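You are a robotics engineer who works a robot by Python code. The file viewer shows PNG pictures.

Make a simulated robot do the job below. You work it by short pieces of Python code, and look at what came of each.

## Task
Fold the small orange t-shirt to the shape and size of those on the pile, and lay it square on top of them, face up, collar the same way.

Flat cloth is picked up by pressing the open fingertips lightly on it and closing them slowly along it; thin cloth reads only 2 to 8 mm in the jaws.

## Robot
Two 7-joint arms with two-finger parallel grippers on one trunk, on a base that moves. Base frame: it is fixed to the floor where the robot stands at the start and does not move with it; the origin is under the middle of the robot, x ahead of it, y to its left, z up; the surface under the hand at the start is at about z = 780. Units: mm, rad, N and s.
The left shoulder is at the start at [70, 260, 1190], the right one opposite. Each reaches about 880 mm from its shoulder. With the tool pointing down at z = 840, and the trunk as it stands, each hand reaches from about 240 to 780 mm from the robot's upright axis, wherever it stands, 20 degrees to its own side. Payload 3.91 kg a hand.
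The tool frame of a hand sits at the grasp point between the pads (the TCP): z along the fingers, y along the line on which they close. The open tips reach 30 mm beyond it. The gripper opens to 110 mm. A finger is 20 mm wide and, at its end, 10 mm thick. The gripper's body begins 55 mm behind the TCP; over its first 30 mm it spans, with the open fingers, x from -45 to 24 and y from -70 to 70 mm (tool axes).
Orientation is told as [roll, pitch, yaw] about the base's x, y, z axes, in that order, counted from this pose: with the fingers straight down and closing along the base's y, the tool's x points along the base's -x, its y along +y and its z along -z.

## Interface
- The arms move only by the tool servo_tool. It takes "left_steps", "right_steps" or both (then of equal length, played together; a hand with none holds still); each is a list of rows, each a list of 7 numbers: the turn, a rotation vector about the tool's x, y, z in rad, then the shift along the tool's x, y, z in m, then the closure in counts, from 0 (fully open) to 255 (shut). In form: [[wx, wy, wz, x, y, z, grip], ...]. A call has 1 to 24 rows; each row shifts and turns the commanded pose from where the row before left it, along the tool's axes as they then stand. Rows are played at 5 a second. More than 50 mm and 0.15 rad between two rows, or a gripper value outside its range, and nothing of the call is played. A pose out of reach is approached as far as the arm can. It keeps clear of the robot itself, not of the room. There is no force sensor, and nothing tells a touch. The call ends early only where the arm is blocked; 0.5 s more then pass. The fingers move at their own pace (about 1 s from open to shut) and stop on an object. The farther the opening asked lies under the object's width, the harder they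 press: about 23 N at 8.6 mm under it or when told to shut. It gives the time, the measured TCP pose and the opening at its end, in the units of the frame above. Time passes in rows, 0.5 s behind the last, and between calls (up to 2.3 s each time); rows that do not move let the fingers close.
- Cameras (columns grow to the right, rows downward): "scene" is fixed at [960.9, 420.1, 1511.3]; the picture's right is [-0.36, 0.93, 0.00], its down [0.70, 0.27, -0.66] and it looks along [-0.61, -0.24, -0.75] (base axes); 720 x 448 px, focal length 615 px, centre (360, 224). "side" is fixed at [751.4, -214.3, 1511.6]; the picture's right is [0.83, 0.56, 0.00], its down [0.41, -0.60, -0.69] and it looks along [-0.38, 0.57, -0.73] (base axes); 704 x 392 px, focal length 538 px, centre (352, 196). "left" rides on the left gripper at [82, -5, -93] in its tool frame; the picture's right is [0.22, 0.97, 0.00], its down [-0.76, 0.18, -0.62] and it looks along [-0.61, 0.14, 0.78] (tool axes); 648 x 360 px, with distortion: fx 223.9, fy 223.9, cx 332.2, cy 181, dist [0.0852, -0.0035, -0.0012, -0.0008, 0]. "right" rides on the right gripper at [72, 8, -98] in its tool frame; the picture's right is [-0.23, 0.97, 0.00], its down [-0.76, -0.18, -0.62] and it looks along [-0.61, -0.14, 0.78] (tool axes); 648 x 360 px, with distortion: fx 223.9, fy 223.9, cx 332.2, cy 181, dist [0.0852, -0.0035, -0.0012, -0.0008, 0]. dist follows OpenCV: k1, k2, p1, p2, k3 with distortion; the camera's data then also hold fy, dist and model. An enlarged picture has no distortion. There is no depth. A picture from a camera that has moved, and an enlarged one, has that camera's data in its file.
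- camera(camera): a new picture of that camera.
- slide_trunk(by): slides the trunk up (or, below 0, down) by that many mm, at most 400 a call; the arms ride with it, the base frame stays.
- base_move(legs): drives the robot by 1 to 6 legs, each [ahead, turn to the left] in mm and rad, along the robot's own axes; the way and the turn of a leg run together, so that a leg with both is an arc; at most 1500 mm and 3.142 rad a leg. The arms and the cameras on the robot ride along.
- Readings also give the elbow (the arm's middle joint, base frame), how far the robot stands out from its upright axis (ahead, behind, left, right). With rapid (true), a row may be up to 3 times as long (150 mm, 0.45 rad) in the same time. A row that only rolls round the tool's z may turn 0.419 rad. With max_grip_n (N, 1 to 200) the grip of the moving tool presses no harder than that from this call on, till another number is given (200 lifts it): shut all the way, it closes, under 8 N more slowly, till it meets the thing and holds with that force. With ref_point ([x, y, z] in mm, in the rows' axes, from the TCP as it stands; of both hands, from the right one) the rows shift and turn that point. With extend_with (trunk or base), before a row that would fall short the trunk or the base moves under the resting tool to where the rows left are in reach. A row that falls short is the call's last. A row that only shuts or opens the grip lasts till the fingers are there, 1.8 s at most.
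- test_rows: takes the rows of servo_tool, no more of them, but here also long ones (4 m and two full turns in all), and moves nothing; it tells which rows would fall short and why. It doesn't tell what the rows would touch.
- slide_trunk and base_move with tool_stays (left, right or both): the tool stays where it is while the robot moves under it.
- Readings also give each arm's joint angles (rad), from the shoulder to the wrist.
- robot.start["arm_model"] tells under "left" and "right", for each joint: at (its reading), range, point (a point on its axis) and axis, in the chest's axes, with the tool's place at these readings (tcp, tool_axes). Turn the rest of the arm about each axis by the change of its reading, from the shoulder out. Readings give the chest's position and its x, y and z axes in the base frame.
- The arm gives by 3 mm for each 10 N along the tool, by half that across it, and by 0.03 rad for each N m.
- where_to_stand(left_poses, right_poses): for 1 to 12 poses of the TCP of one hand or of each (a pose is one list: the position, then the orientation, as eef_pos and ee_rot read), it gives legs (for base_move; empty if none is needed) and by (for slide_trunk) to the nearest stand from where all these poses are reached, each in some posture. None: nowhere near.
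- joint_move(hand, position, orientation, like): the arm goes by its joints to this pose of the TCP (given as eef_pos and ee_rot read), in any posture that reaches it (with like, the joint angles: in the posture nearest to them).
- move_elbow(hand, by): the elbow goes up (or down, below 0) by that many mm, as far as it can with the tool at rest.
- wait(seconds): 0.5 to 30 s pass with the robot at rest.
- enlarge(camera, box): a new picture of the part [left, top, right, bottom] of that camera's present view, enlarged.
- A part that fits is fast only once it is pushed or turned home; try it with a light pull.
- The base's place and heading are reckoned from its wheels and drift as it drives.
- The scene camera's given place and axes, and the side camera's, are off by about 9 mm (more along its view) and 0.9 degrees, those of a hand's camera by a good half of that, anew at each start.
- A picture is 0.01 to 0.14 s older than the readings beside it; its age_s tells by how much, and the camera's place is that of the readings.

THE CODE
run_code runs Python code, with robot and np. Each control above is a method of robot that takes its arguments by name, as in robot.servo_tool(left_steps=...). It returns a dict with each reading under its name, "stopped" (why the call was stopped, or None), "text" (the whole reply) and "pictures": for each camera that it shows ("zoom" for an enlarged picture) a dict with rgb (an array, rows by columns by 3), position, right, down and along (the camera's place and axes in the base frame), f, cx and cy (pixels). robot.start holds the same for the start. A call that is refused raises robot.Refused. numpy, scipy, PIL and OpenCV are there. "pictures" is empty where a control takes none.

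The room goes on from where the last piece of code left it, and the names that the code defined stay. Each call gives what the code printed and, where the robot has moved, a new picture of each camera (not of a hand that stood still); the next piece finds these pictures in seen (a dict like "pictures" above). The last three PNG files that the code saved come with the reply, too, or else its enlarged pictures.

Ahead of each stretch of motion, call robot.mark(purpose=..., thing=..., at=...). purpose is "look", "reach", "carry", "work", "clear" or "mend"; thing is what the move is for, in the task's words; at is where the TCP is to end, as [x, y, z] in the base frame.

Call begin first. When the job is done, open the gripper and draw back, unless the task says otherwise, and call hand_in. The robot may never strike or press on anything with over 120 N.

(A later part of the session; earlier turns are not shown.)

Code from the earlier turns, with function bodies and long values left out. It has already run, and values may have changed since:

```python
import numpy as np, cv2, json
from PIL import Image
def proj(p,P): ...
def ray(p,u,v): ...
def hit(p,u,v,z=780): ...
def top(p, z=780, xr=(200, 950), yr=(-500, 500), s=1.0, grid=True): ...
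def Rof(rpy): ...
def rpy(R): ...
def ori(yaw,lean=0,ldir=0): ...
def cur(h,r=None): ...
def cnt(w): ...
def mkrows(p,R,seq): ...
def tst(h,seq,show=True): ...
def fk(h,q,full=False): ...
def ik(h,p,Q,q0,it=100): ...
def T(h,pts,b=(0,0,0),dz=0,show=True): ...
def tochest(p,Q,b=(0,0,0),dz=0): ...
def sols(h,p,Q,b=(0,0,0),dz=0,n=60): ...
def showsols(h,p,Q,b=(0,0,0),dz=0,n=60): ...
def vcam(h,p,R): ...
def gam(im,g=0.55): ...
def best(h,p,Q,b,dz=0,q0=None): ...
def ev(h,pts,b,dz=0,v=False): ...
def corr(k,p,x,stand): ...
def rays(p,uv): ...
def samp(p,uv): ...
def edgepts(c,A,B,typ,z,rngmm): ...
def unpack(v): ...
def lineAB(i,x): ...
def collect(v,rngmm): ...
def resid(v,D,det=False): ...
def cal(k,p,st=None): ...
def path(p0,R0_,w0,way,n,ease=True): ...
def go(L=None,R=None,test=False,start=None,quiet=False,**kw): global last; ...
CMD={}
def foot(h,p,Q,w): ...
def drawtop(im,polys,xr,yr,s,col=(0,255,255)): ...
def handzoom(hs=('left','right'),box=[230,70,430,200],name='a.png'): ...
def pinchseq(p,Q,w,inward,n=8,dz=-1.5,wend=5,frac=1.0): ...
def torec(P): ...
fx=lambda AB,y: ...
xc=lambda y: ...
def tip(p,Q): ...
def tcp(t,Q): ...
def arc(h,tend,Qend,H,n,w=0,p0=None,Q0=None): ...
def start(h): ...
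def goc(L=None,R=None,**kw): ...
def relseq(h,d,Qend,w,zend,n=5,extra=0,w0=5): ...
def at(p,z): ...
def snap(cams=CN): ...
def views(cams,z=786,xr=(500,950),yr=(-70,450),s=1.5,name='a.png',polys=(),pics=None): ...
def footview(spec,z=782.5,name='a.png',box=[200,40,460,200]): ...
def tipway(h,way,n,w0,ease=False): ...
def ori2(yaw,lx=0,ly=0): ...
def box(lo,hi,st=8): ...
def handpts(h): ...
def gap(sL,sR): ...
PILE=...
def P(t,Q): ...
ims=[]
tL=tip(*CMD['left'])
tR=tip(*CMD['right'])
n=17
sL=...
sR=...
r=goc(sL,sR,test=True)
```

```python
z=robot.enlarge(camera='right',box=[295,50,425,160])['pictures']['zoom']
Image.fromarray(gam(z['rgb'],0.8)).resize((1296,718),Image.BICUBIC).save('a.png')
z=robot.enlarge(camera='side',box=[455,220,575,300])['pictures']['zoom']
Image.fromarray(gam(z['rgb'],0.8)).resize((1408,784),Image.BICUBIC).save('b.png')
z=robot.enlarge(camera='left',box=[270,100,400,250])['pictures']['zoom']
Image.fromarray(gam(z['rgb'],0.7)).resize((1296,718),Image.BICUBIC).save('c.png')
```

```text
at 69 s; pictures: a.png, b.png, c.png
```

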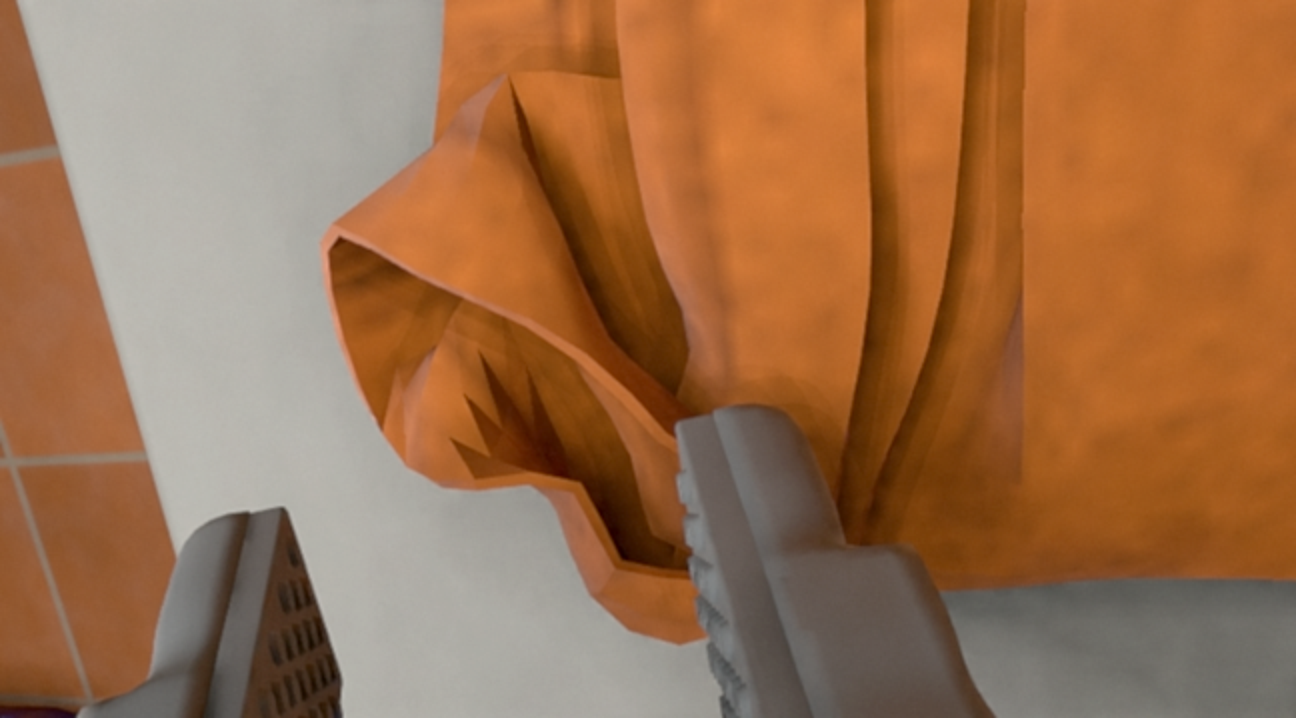

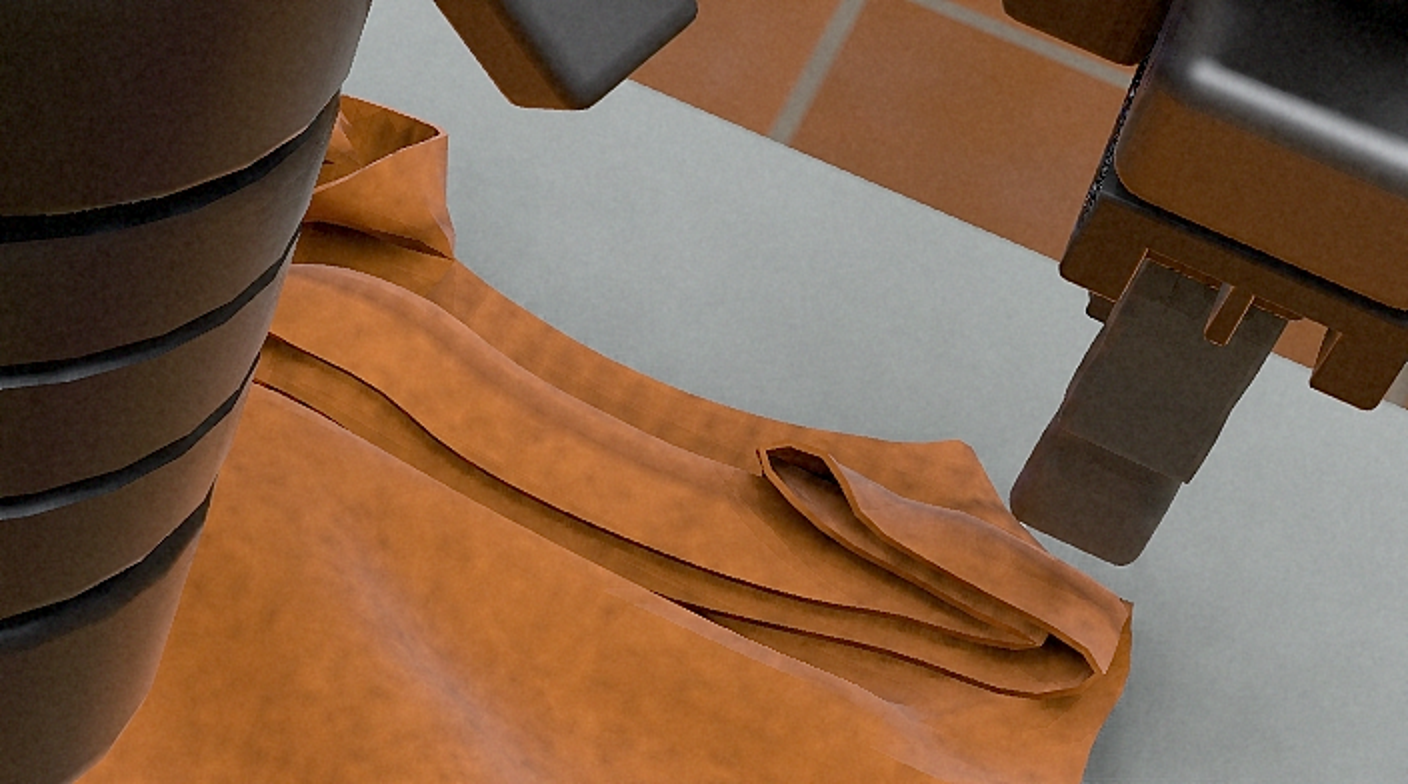

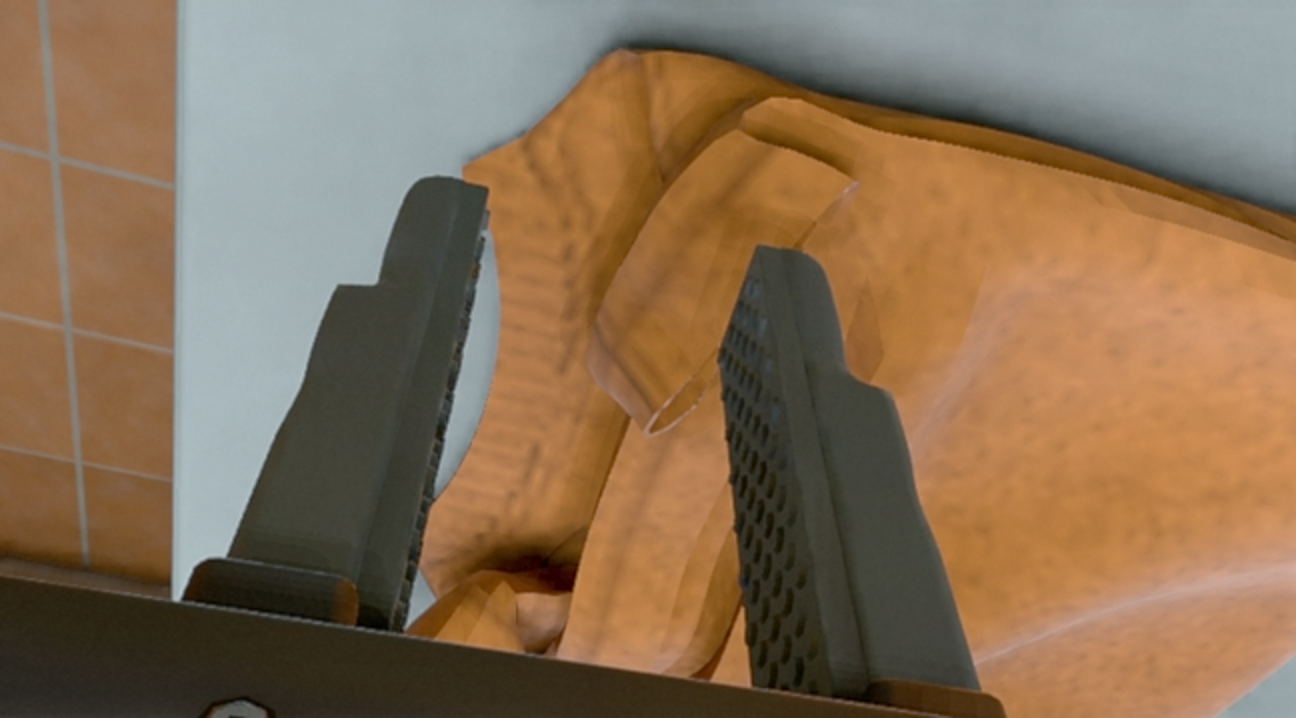

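```python
ANG=22.6;dP=np.array([np.cos(np.radians(ANG)),np.sin(np.radians(ANG)),0]);lP=np.array([-dP[1],dP[0],0]);O=np.array([649,-260,0.])
def lay(s,z,ly,lxL=6,lxR=-9,half=74,lat=0):
    c=O+dP*s+lP*lat+[0,0,z];yaw=ANG+90-180
    return (c+lP*half,ori2(yaw,lxL,ly)),(c-lP*half,ori2(yaw,lxR,ly))
for b in [(213,3,-15),(213,3,-22),(213,3,-30),(213,3,-37),(250,5,-25),(250,5,-33),(280,10,-30),(280,10,-38)]:
    K=[lay(245,1000,25),lay(245,1000,40),lay(140,970,35),lay(15,830,25,10),lay(15,830,40,10)]
    print(b,'L',ev('left',[P(*k[0]) for k in K],b,80),'R',ev('right',[P(*k[1]) for k in K],b,80))
```

```text
(213, 3, -15) L [0.32, 0.2, 0.07, 0.0, -1.0] R [0.36, 0.36, 0.34, 0.22, 0.03]
(213, 3, -22) L [0.33, 0.23, 0.16, 0.08, -1.0] R [0.26, 0.36, 0.34, 0.23, 0.07]
(213, 3, -30) L [0.3, 0.19, 0.17, 0.07, -1.0] R [-1.0, 0.24, 0.33, 0.23, 0.11]
(213, 3, -37) L [0.27, 0.15, 0.05, -1.0, -1.0] R [-1.0, -1.0, 0.3, 0.22, 0.13]
(250, 5, -25) L [0.32, 0.21, 0.14, 0.03, -1.0] R [0.31, 0.37, 0.35, 0.22, 0.03]
(250, 5, -33) L [0.28, 0.17, 0.0, -1.0, -1.0] R [0.03, 0.27, 0.34, 0.21, 0.08]
(280, 10, -30) L [0.3, 0.16, -1.0, -1.0, -1.0] R [0.26, 0.37, 0.33, 0.2, 0.0]
(280, 10, -38) L [0.26, 0.02, -1.0, 0.05, -1.0] R [-1.0, 0.23, 0.33, 0.2, 0.06]
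at 69 s; pictures: none, as the robot has not moved
```

```python
for b in [(213,3,-23),(160,-10,-22),(160,25,-25),(120,0,-20)]:
  for dz in (0,80,160,230):
    K=[lay(245,1000,35),lay(140,970,35),lay(15,830,30,10),lay(15,830,42,10),lay(15,830,50,10)]
    print(b,dz,'L',ev('left',[P(*k[0]) for k in K],b,dz),'R',ev('right',[P(*k[1]) for k in K],b,dz))
K=lay(15,830,30,10);ev('left',[P(*K[0])],(213,3,-23),80,True);ev('right',[P(*K[1])],(213,3,-23),80,True)
```

```text
(213, 3, -23) 0 L [0.27, 0.2, 0.0, -1.0, -1.0] R [0.39, 0.4, 0.26, 0.12, 0.0]
(213, 3, -23) 80 L [0.26, 0.17, 0.02, -1.0, -1.0] R [0.36, 0.34, 0.19, 0.06, 0.44]
(213, 3, -23) 160 L [0.26, 0.16, 0.06, -1.0, 0.11] R [0.31, 0.28, 0.13, 0.02, 0.68]
(213, 3, -23) 230 L [0.28, 0.17, 0.19, 0.22, 0.23] R [0.26, 0.24, 0.1, 0.03, 0.84]
(160, -10, -22) 0 L [0.28, 0.26, 0.1, -1.0, -1.0] R [0.2, 0.39, 0.29, 0.17, 0.08]
(160, -10, -22) 80 L [0.28, 0.24, 0.11, -1.0, -1.0] R [0.17, 0.34, 0.22, 0.12, 0.05]
(160, -10, -22) 160 L [0.3, 0.24, 0.16, 0.01, -1.0] R [-1.0, 0.29, 0.17, 0.09, 0.04]
(160, -10, -22) 230 L [0.34, 0.25, 0.25, 0.29, 0.29] R [-1.0, 0.25, 0.14, 0.09, 0.06]
(160, 25, -25) 0 L [0.26, 0.24, 0.09, -1.0, -1.0] R [-1.0, 0.35, 0.24, 0.15, 0.08]
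(160, 25, -25) 80 L [0.27, 0.23, 0.1, -1.0, -1.0] R [-1.0, 0.3, 0.19, 0.1, 0.05]
(160, 25, -25) 160 L [0.29, 0.22, 0.15, 0.01, 0.24] R [-1.0, 0.26, 0.14, 0.09, 0.05]
(160, 25, -25) 230 L [0.32, 0.23, 0.21, 0.24, 0.23] R [-1.0, 0.22, 0.12, 0.09, 0.08]
(120, 0, -20) 0 L [0.29, 0.25, 0.13, -1.0, -1.0] R [-1.0, 0.36, 0.27, 0.18, 0.12]
(120, 0, -20) 80 L [0.31, 0.24, 0.14, 0.0, -1.0] R [-1.0, 0.32, 0.22, 0.14, 0.09]
(120, 0, -20) 160 L [0.33, 0.24, 0.21, 0.22, 0.29] R [-1.0, 0.28, 0.18, 0.12, 0.08]
(120, 0, -20) 230 L [0.38, 0.26, 0.24, 0.27, 0.22] R [-1.0, 0.24, 0.16, 0.13, 0.11]
    [ 618.77056521 -186.78545614  855.58605596] [ 1.46 -0.38 -2.19  1.56 -1.44 -0.44  2.82]
    [ 679.41185862 -332.57924326  855.66089582] [ 1.58  0.43 -2.36  1.65 -0.24 -0.09 -2.82]
at 69 s; pictures: none, as the robot has not moved
```

```python
robot.mark(purpose='reach',thing='folded orange t-shirt, at its fold',at=sL[-1][0].round().tolist())
sL=tipway('left',[(0.35,[731,340,848],ori2(-177,4),36),(1,[735,226,832],ori2(-179,5),36)],9,36,True)
sR=tipway('right',[(0.35,[585,330,850],ori2(-177,-10,-16),36),(1,[587,223,832],ori2(-179,-10),36)],9,34,True)
print(gap(sL,sR));r=goc(sL,sR,test=True)
if 'every row' in r['text']:
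    goc(sL,sR)
    views(['scene','side','left','right'],z=795,xr=(520,830),yr=(120,480),s=2.3,name='a.png');handzoom(name='b.png',box=[200,40,460,220])
    footview((('left',(670,810),(160,300)),('right',(520,660),(160,300))),z=795,name='c.png')
```

```text
[43. 39. 33. 30. 26. 25. 24. 25. 25.]
left rows 9 max step 24.5 0.008
right rows 9 max step 21.1 0.06
every row is in reach
t 71.3 stopped None
left at [737.6 225.5 861.3] err [-0.  -0.5 -0.6] [-0.002 -0.002  0.003] w 35.7 q [1.468, -0.208, -2.101, 0.845, -1.175, 0.309, -0.819] chest z 1270.9
right at [582.8 222.6 861.9] err [ 1.  -0.3  0.4] [-0.     0.002 -0.002] w 35.5 q [1.449, -0.274, -1.979, 1.503, -1.286, -0.236, 0.602] chest z 1270.9
at 71 s; pictures: scene, right, left, side, a.png, b.png, c.png
```

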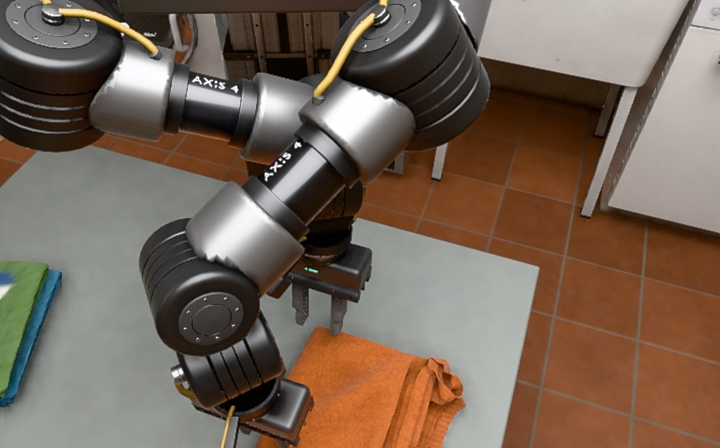

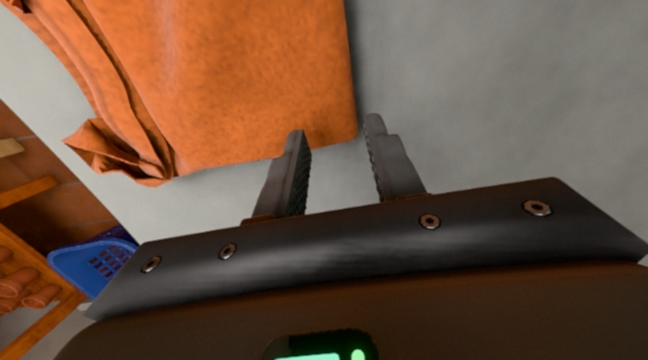

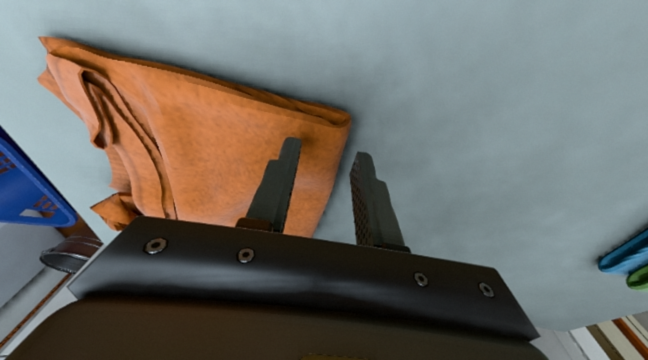

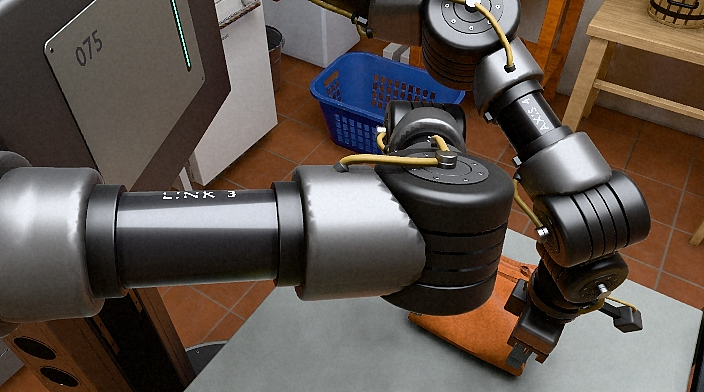

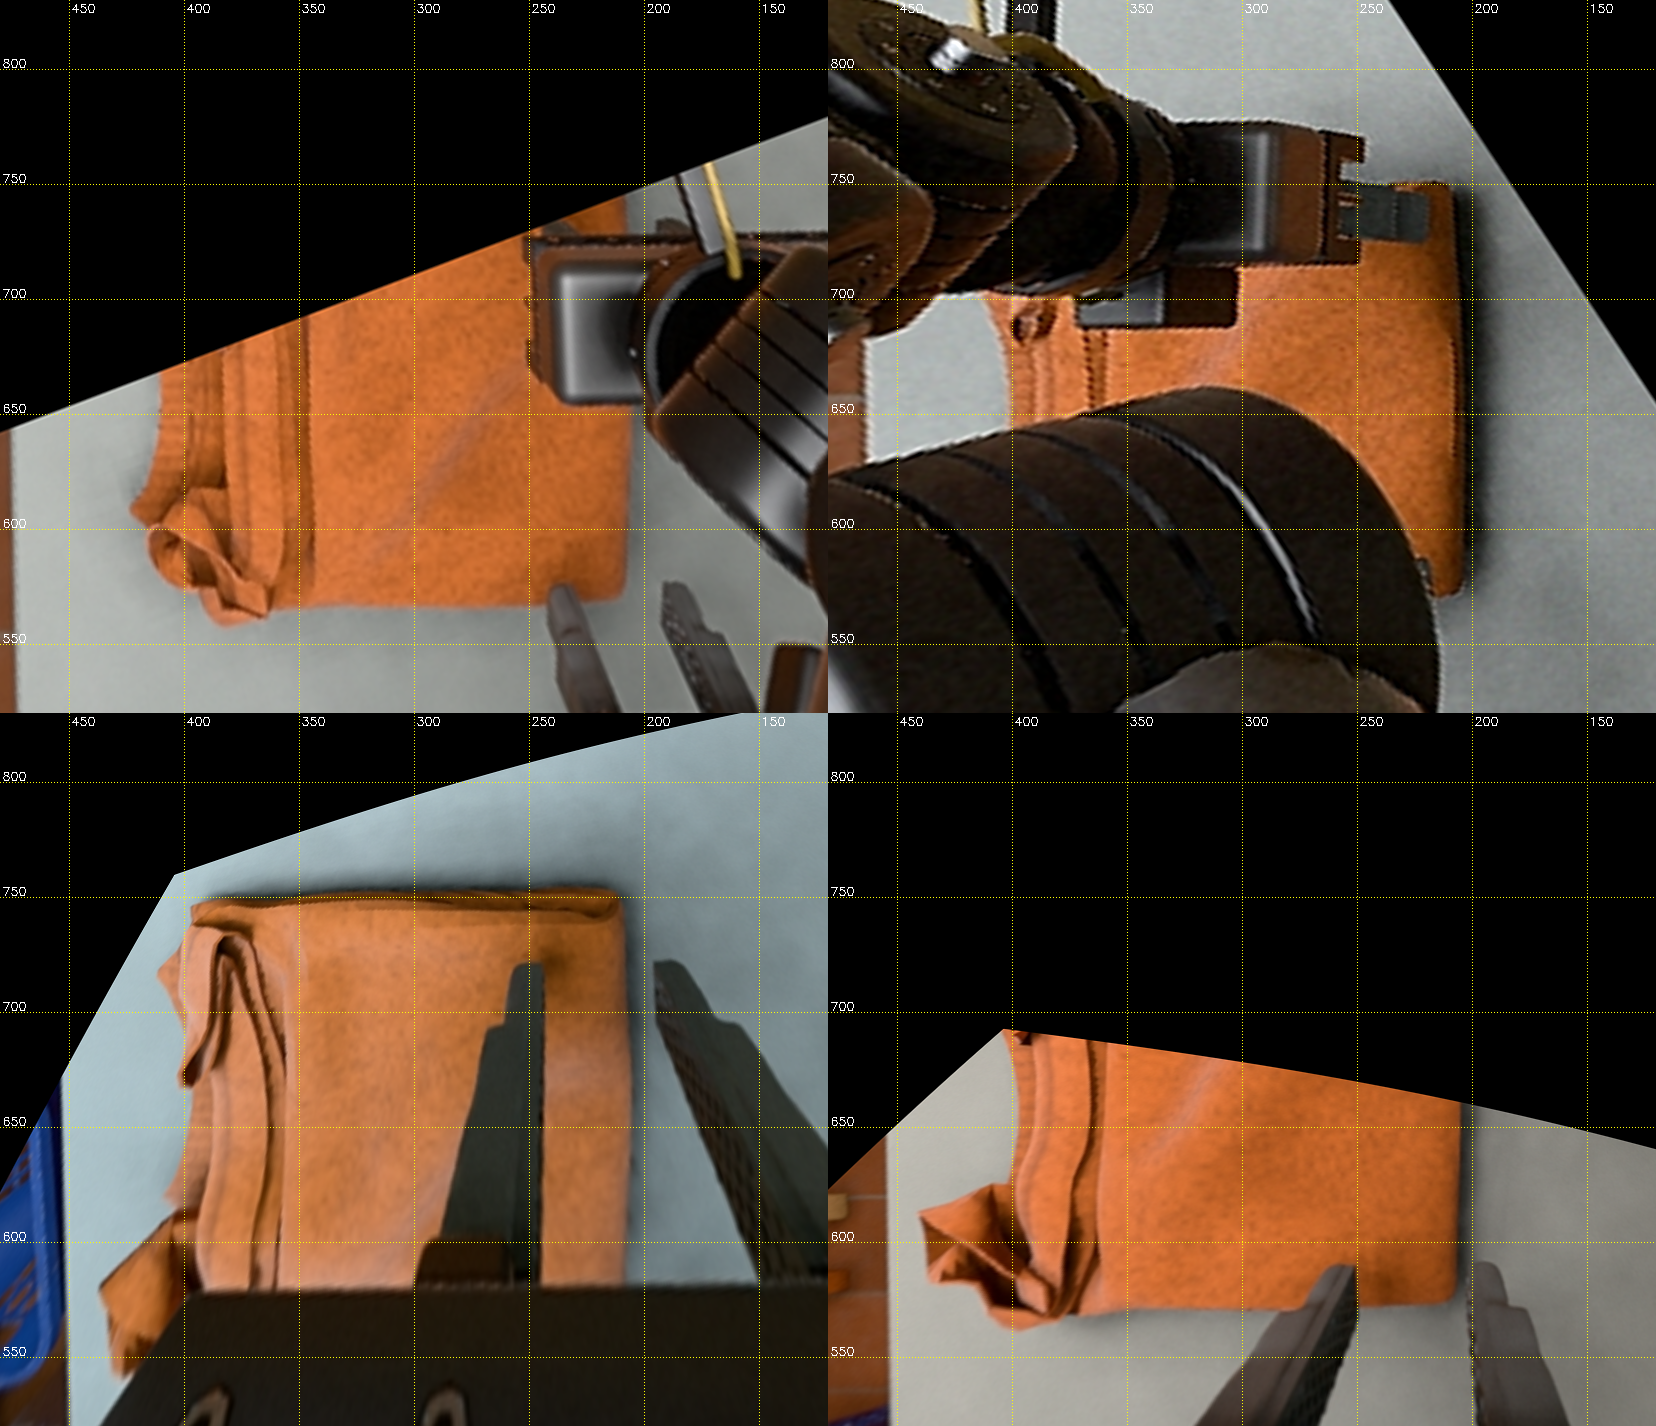

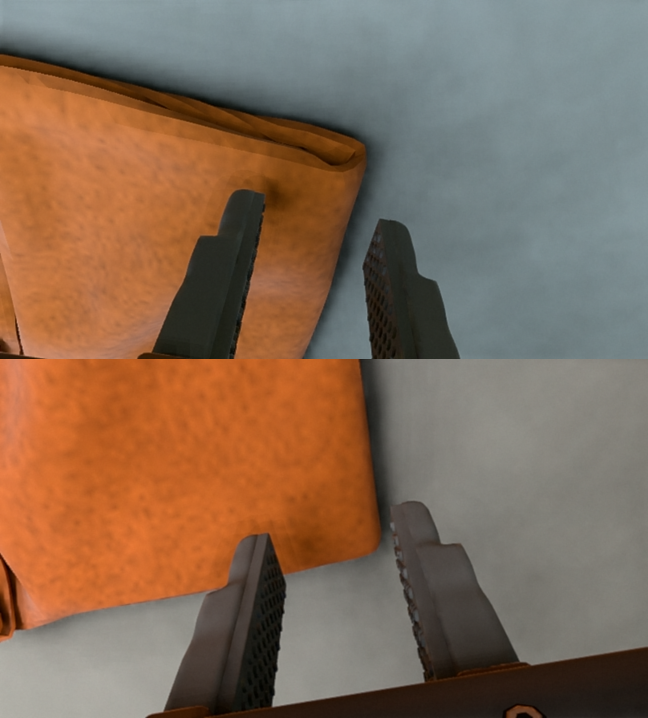

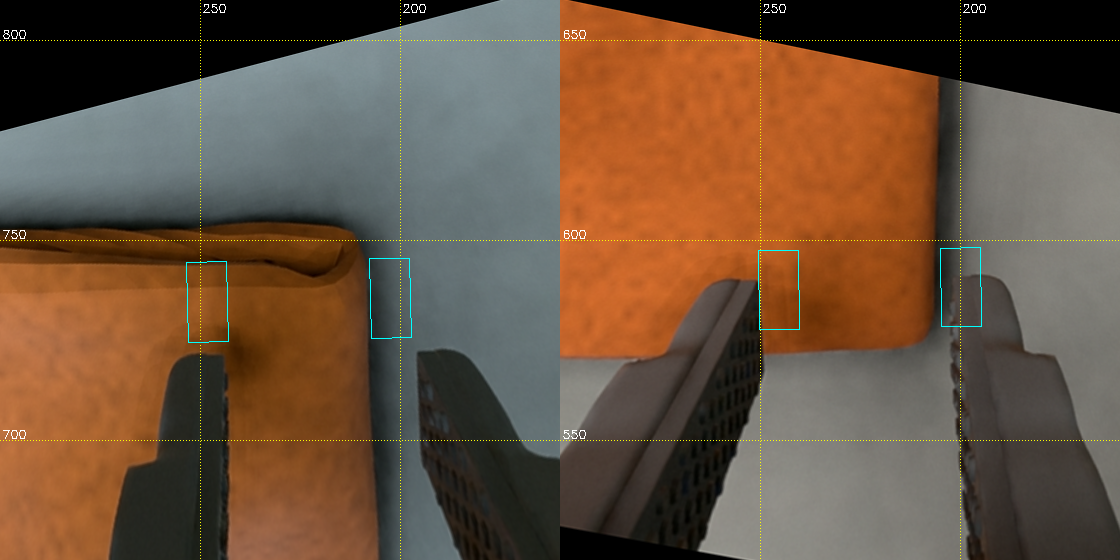

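```python
sL=tipway('left',[(0.5,[734,217,812],ori2(-179,5),36),(1,[733.5,216,788],ori2(-179,5),36)],5,36,True)
sR=tipway('right',[(0.5,[588.5,214.5,812],ori2(-179,-10),36),(1,[588.5,213.5,788.5],ori2(-179,-10),36)],5,36,True)
print(gap(sL,sR))
robot.mark(purpose='reach',thing='folded orange t-shirt, at its fold',at=sL[-1][0].round().tolist())
goc(sL,sR);print(tip(*cur('left')),tip(*cur('right')));handzoom(name='b.png',box=[240,70,420,190])
z=robot.enlarge(camera='side',box=[470,320,580,392])['pictures']['zoom'];Image.fromarray(gam(z['rgb'],0.7)).save('a.png')
```

```text
[24. 22. 22. 22. 22.]
t 72.7 stopped None
left at [736.  215.7 819.4] err [-0.1 -0.3  1.5] [ 0.    -0.003  0.003] w 35.7 q [1.391, -0.279, -2.229, 0.724, -1.08, 0.372, -0.808] chest z 1271.5
right at [583.  213.6 819.7] err [-0.3  0.2  1.7] [ 0.002  0.002 -0.002] w 35.5 q [1.365, -0.265, -2.042, 1.445, -1.223, -0.295, 0.548] chest z 1271.5
[733.48349614 215.64817118 789.50577778] [588.16257651 213.74051205 790.14787554]
at 73 s; pictures: scene, right, left, side, b.png, a.png
```

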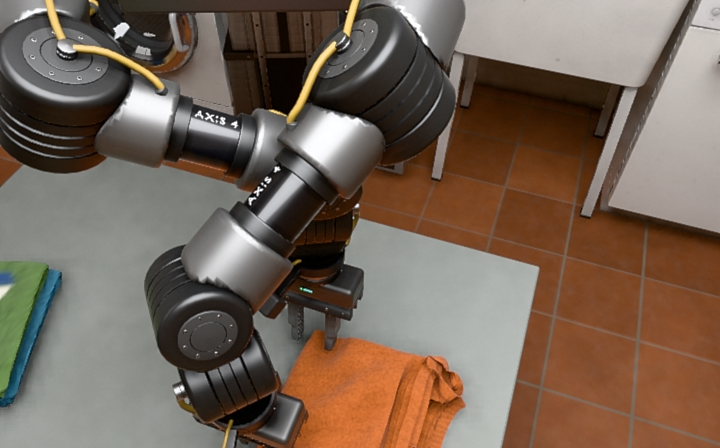

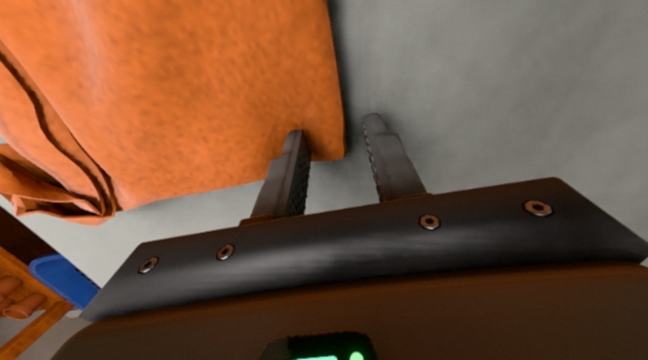

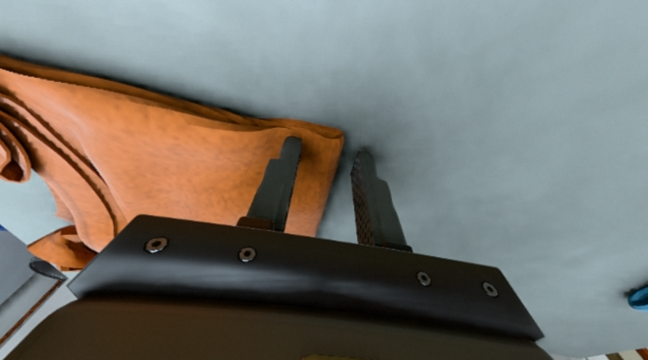

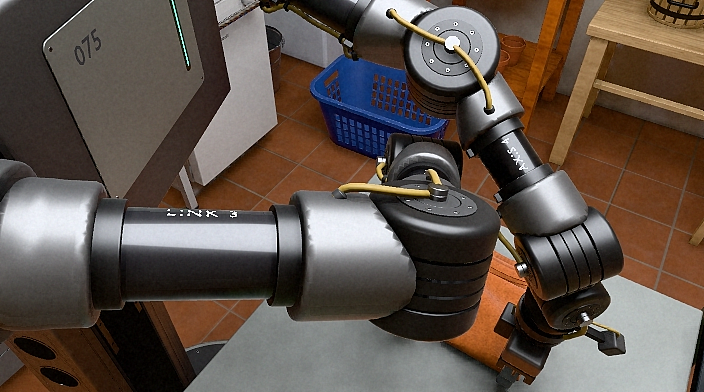

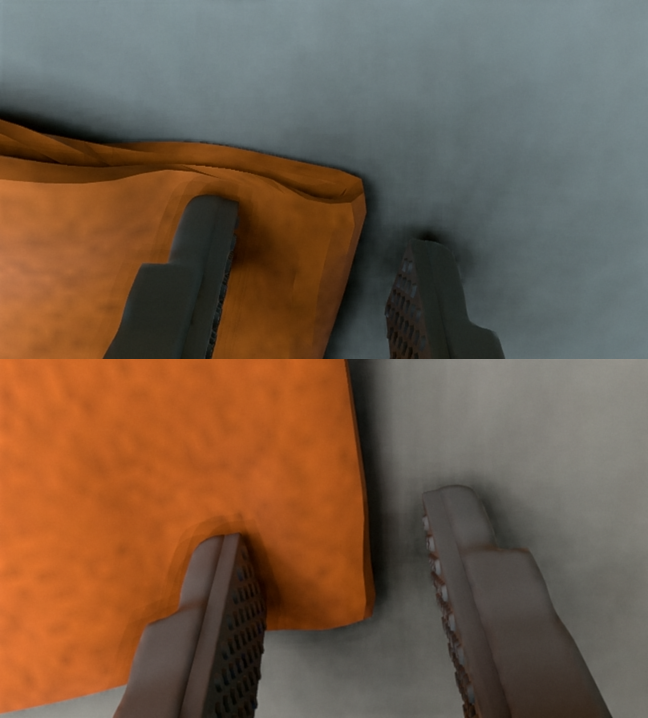

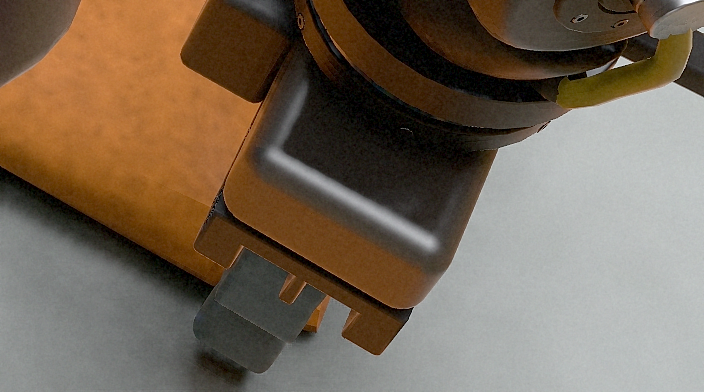

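```python
def scoop(h,lx,lean=-6.5,n=7,wend=10):
    p,Q=CMD[h];u=Q[:,1]*np.sign(Q[1,1]);inner=tip(p,Q)+u*18;seq=[]
    for ly,w in [(lean*0.6,36),(lean,34)]+[(lean,34*(1-i/n)) for i in range(1,n+1)]+[(lean,0)]:
        Q=ori2(-179,lx,ly);u=Q[:,1]*np.sign(Q[1,1]);seq.append((tcp(inner-u*max(w,wend)/2,Q),Q,w))
    return seq
sL=scoop('left',5);sR=scoop('right',-10);r=goc(sL,sR,test=True)
if 'every row' in r['text']:
    robot.mark(purpose='work',thing='pinch the fold of the orange t-shirt',at=sL[-1][0].round().tolist())
    goc(sL,sR);print(tip(*cur('left')),tip(*cur('right')));handzoom(name='b.png',box=[260,80,400,180])
    z=robot.enlarge(camera='scene',box=[260,290,380,380])['pictures']['zoom'];Image.fromarray(gam(z['rgb'],0.7)).save('a.png')
```

```text
left rows 10 max step 2.4 0.068
right rows 10 max step 2.4 0.068
every row is in reach
t 80.6 stopped None
left at [736.3 224.9 819. ] err [ 0.4 -0.8  1.9] [-0.028  0.002  0.005] w 6.9 q [1.407, -0.333, -2.36, 0.705, -1.065, 0.428, -0.747] chest z 1270.9
right at [582.6 223.4 819.2] err [-0.5  0.3  1.9] [ 0.002 -0.003 -0.003] w 5.5 q [1.358, -0.216, -2.03, 1.511, -1.14, -0.394, 0.548] chest z 1270.9
[733.56829732 227.39708766 789.22916942] [587.8363754  226.87276664 789.86537431]
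at 81 s; pictures: scene, right, left, side, b.png, a.png
```

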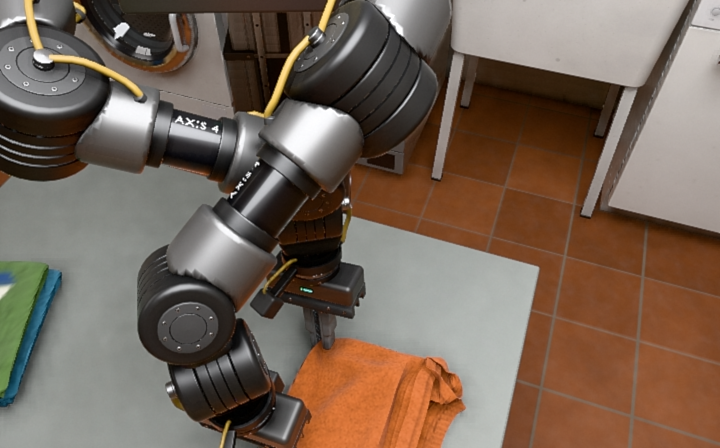

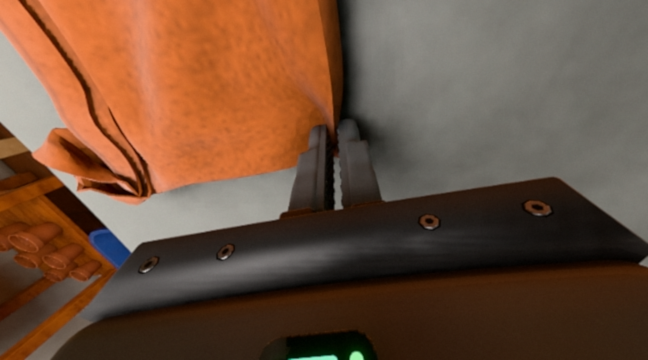

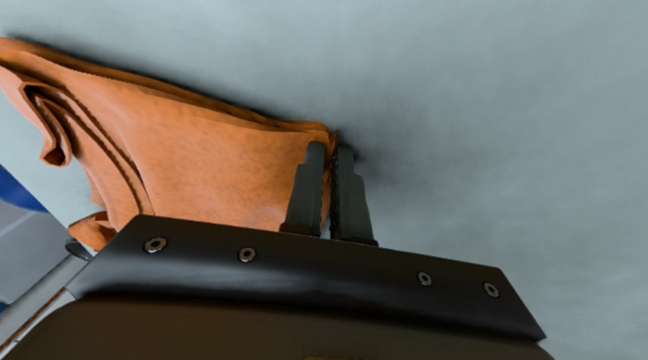

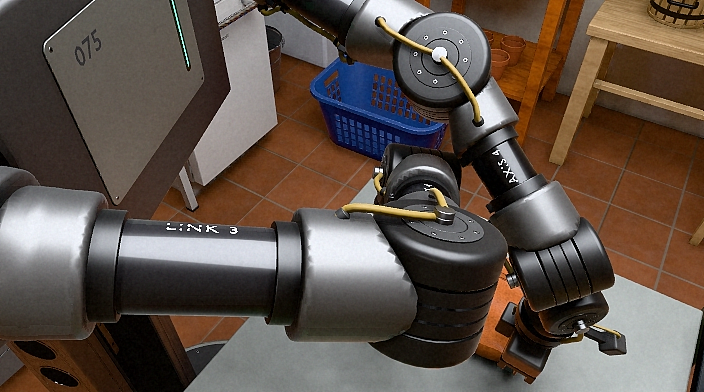

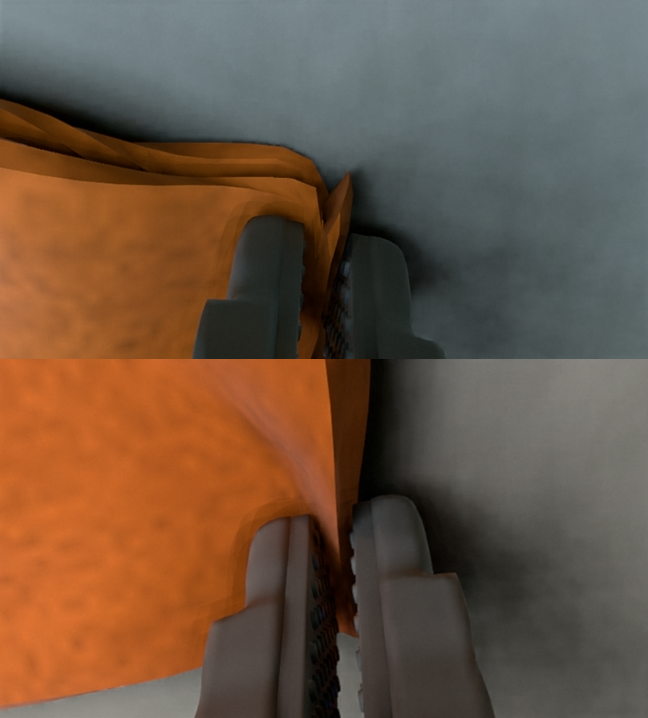

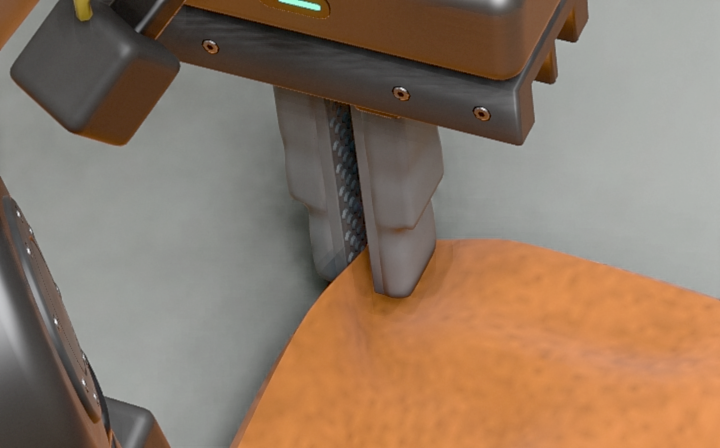

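```python
tL=tip(*CMD['left']);tR=tip(*CMD['right'])
sL=tipway('left',[(1,[734,238,875],ori2(-179,5,0),0)],7,0,True)
sR=tipway('right',[(1,[587.5,236.5,875],ori2(-179,-10,-4),0)],7,0,True)
r=goc(sL,sR,test=True)
if 'every row' in r['text']:
    robot.mark(purpose='carry',thing='folded orange t-shirt',at=sL[-1][0].round().tolist())
    goc(sL,sR);handzoom(name='b.png',box=[200,30,440,200])
    z=robot.enlarge(camera='scene',box=[230,250,480,448])['pictures']['zoom'];Image.fromarray(gam(z['rgb'],0.7)).save('a.png')
```

```text
left rows 7 max step 15.8 0.02
right rows 7 max step 15.6 0.008
every row is in reach
t 82.5 stopped None
left at [736.4 241.  904.7] err [-0.2  3.  -0.2] [-0.03   0.003 -0.001] w 6.3 q [1.557, -0.131, -2.058, 0.974, -1.199, 0.337, -0.796] chest z 1272.2
right at [581.8 234.6 904.5] err [-0.5  0.3  0. ] [-0.001  0.001  0.   ] w 5.2 q [1.559, -0.262, -1.957, 1.604, -1.243, -0.204, 0.677] chest z 1272.2
at 83 s; pictures: scene, right, left, side, b.png, a.png
```

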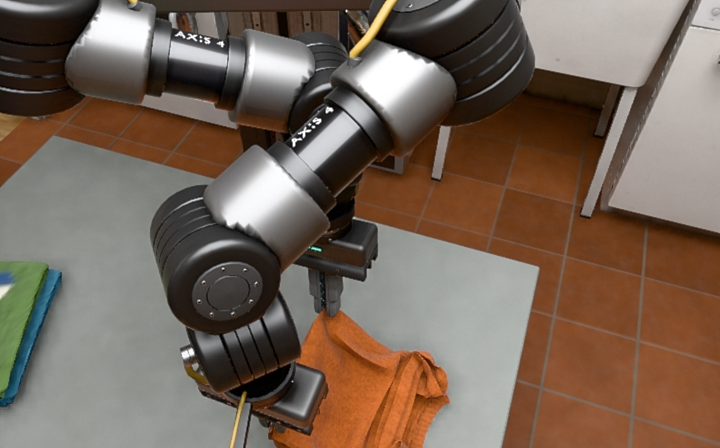

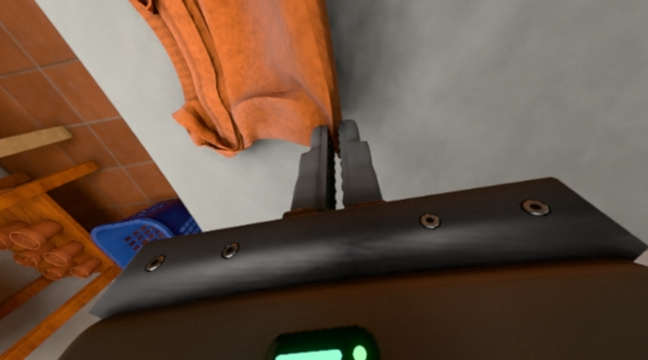

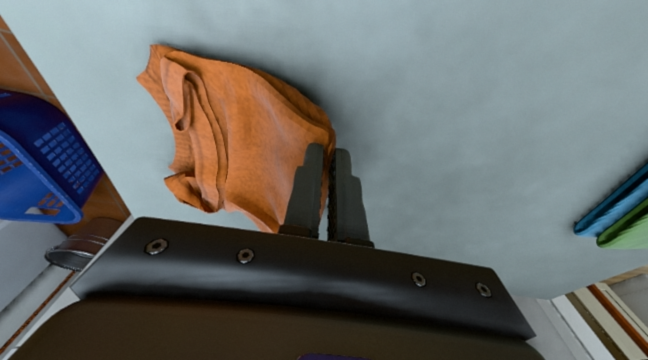

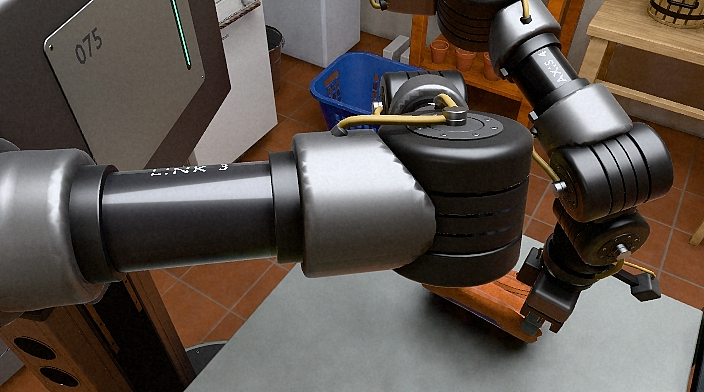

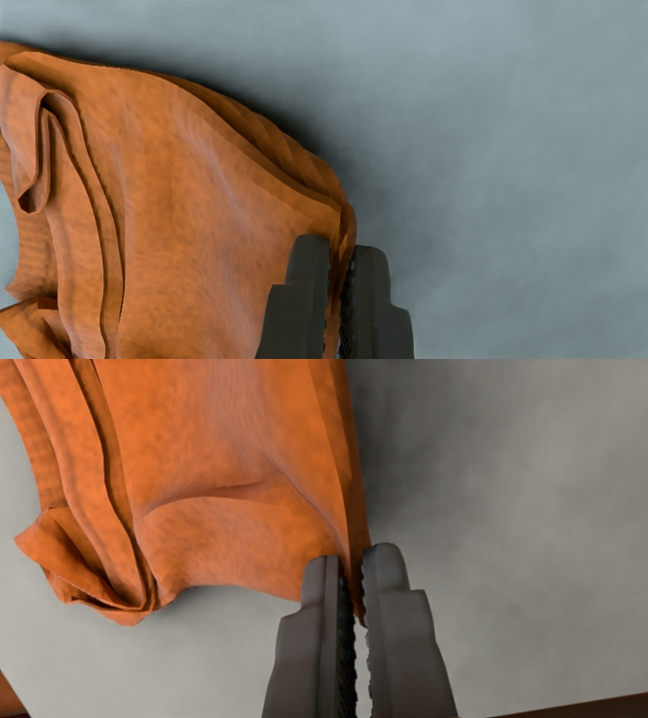

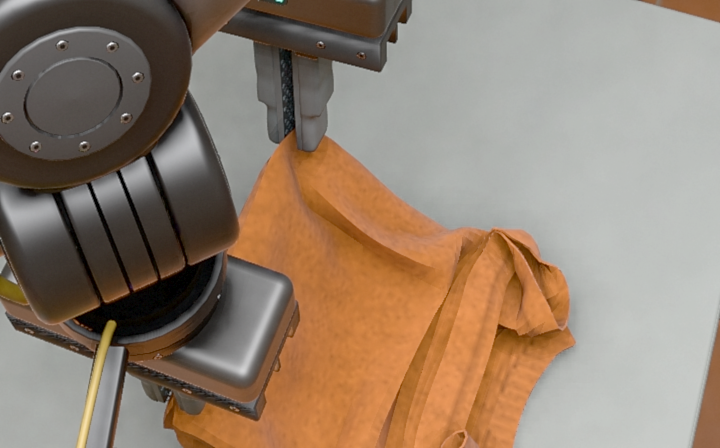

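```python
for h in('left','right'):CMD[h]=cur(h)
sL=tipway('left',[(0.5,[733,258,965],ori2(-179,5,0),0),(1,[730,268,1060],ori2(-179,5,0),0)],12,0,True)
sR=tipway('right',[(0.5,[586,256,965],ori2(-179,-10,-5),0),(1,[582.5,266,1060],ori2(-179,-10,-5),0)],12,0,True)
r=goc(sL,sR,test=True)
if 'every row' in r['text']:
    robot.mark(purpose='carry',thing='folded orange t-shirt',at=sL[-1][0].round().tolist())
    goc(sL,sR);handzoom(name='b.png',box=[220,20,440,190])
    z=robot.enlarge(camera='scene',box=[250,150,550,448])['pictures']['zoom'];Image.fromarray(gam(z['rgb'],0.7)).save('a.png')
```

```text
left rows 12 max step 19.5 0.006
right rows 12 max step 19.4 0.004
every row is in reach
t 85.8 stopped None
left at [ 732.1  267.  1090.4] err [-0.5 -1.   0.5] [ 0.003 -0.003 -0.002] w 6.3 q [1.969, -0.065, -2.108, 1.208, -1.244, 0.63, -0.707] chest z 1272.2
right at [ 577.6  262.6 1089.1] err [ 0.3 -0.7 -0.3] [ 0.003 -0.001 -0.002] w 5.2 q [2.03, -0.276, -1.819, 1.674, -1.208, 0.209, 0.773] chest z 1272.2
at 87 s; pictures: scene, right, left, side, b.png, a.png
```

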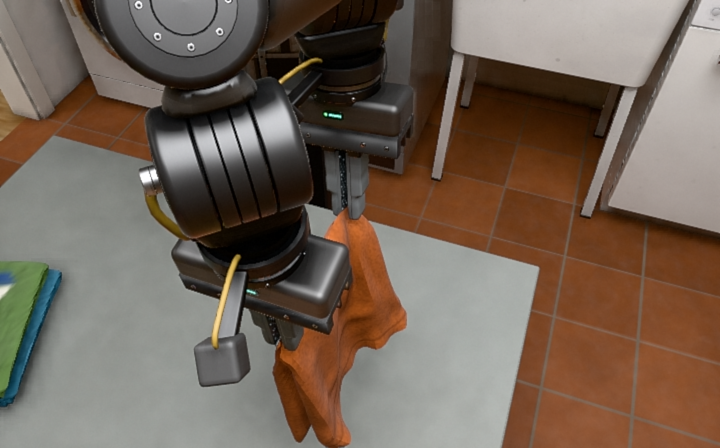

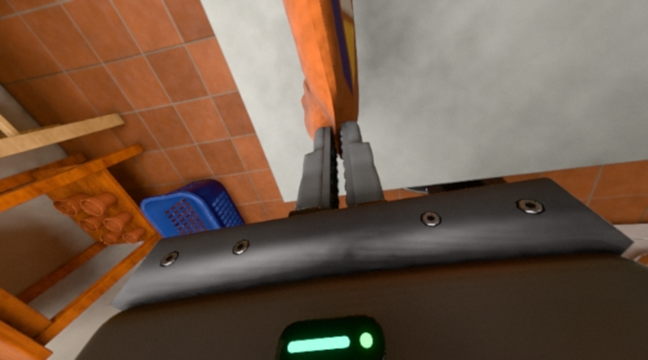

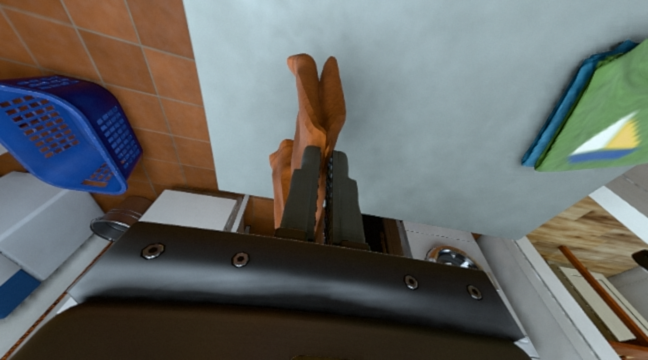

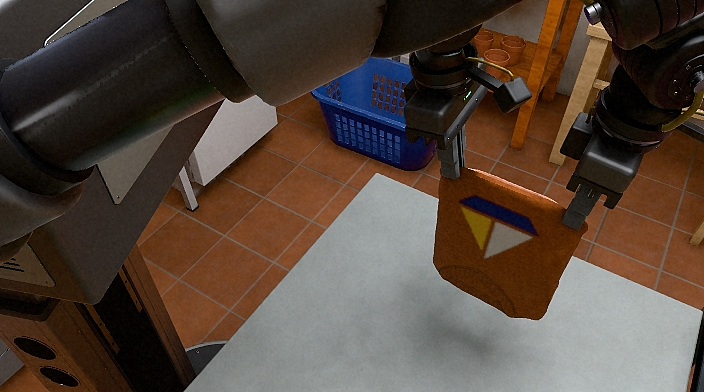

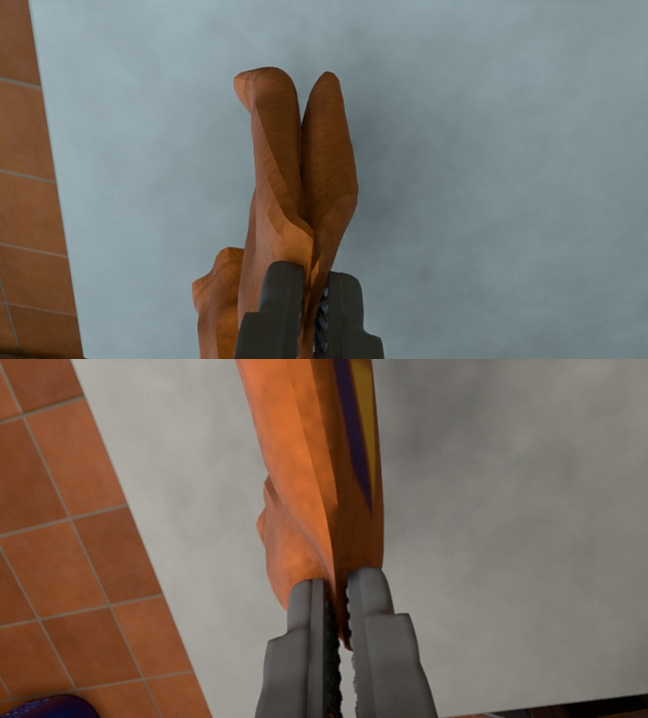

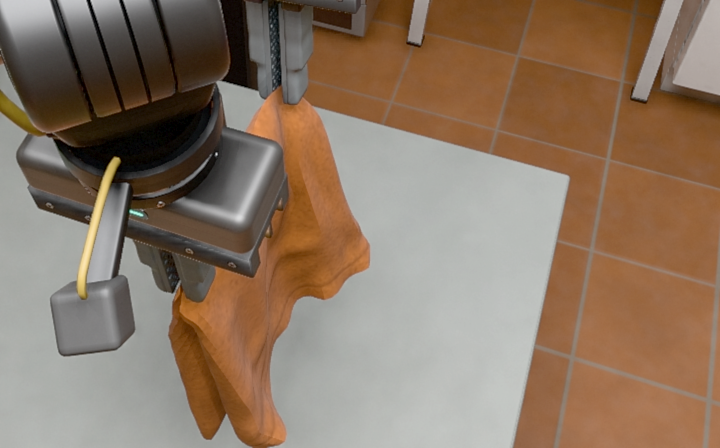

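```python
zs=cal('side',robot.enlarge(camera='side',box=[400,140,620,340])['pictures']['zoom'])
zc=cal('scene',robot.camera(camera='scene')['pictures']['scene'])
def vert(c,y0,s=2.2,xr=(520,800),zr=(780,1090)):
    xs=np.arange(xr[0],xr[1],1/s);zz=np.arange(zr[1],zr[0],-1/s);Z,Xg=np.meshgrid(zz,xs,indexing='ij')
    uv=proj(c,np.stack([Xg,np.full_like(Xg,y0),Z],-1)).astype(np.float32)
    im=gam(cv2.remap(np.ascontiguousarray(c['rgb']),uv[...,0],uv[...,1],cv2.INTER_CUBIC),0.7)
    for z in range(800,zr[1],50):r=int((zr[1]-z)*s);im[r,::3]=(255,255,0);cv2.putText(im,str(z),(2,r-2),0,0.4,(255,255,255),1)
    for x in range(550,xr[1],50):q=int((x-xr[0])*s);im[::3,q]=(255,255,0);cv2.putText(im,str(x),(q+2,12),0,0.4,(255,255,255),1)
    return im
Image.fromarray(np.hstack([vert(zs,258),vert(zc,285)])).save('a.png')
Image.fromarray(gam(zs['rgb'],0.7)).resize((1408,784),Image.BICUBIC).save('b.png')
```

```text
at 87 s; pictures: a.png, b.png
```

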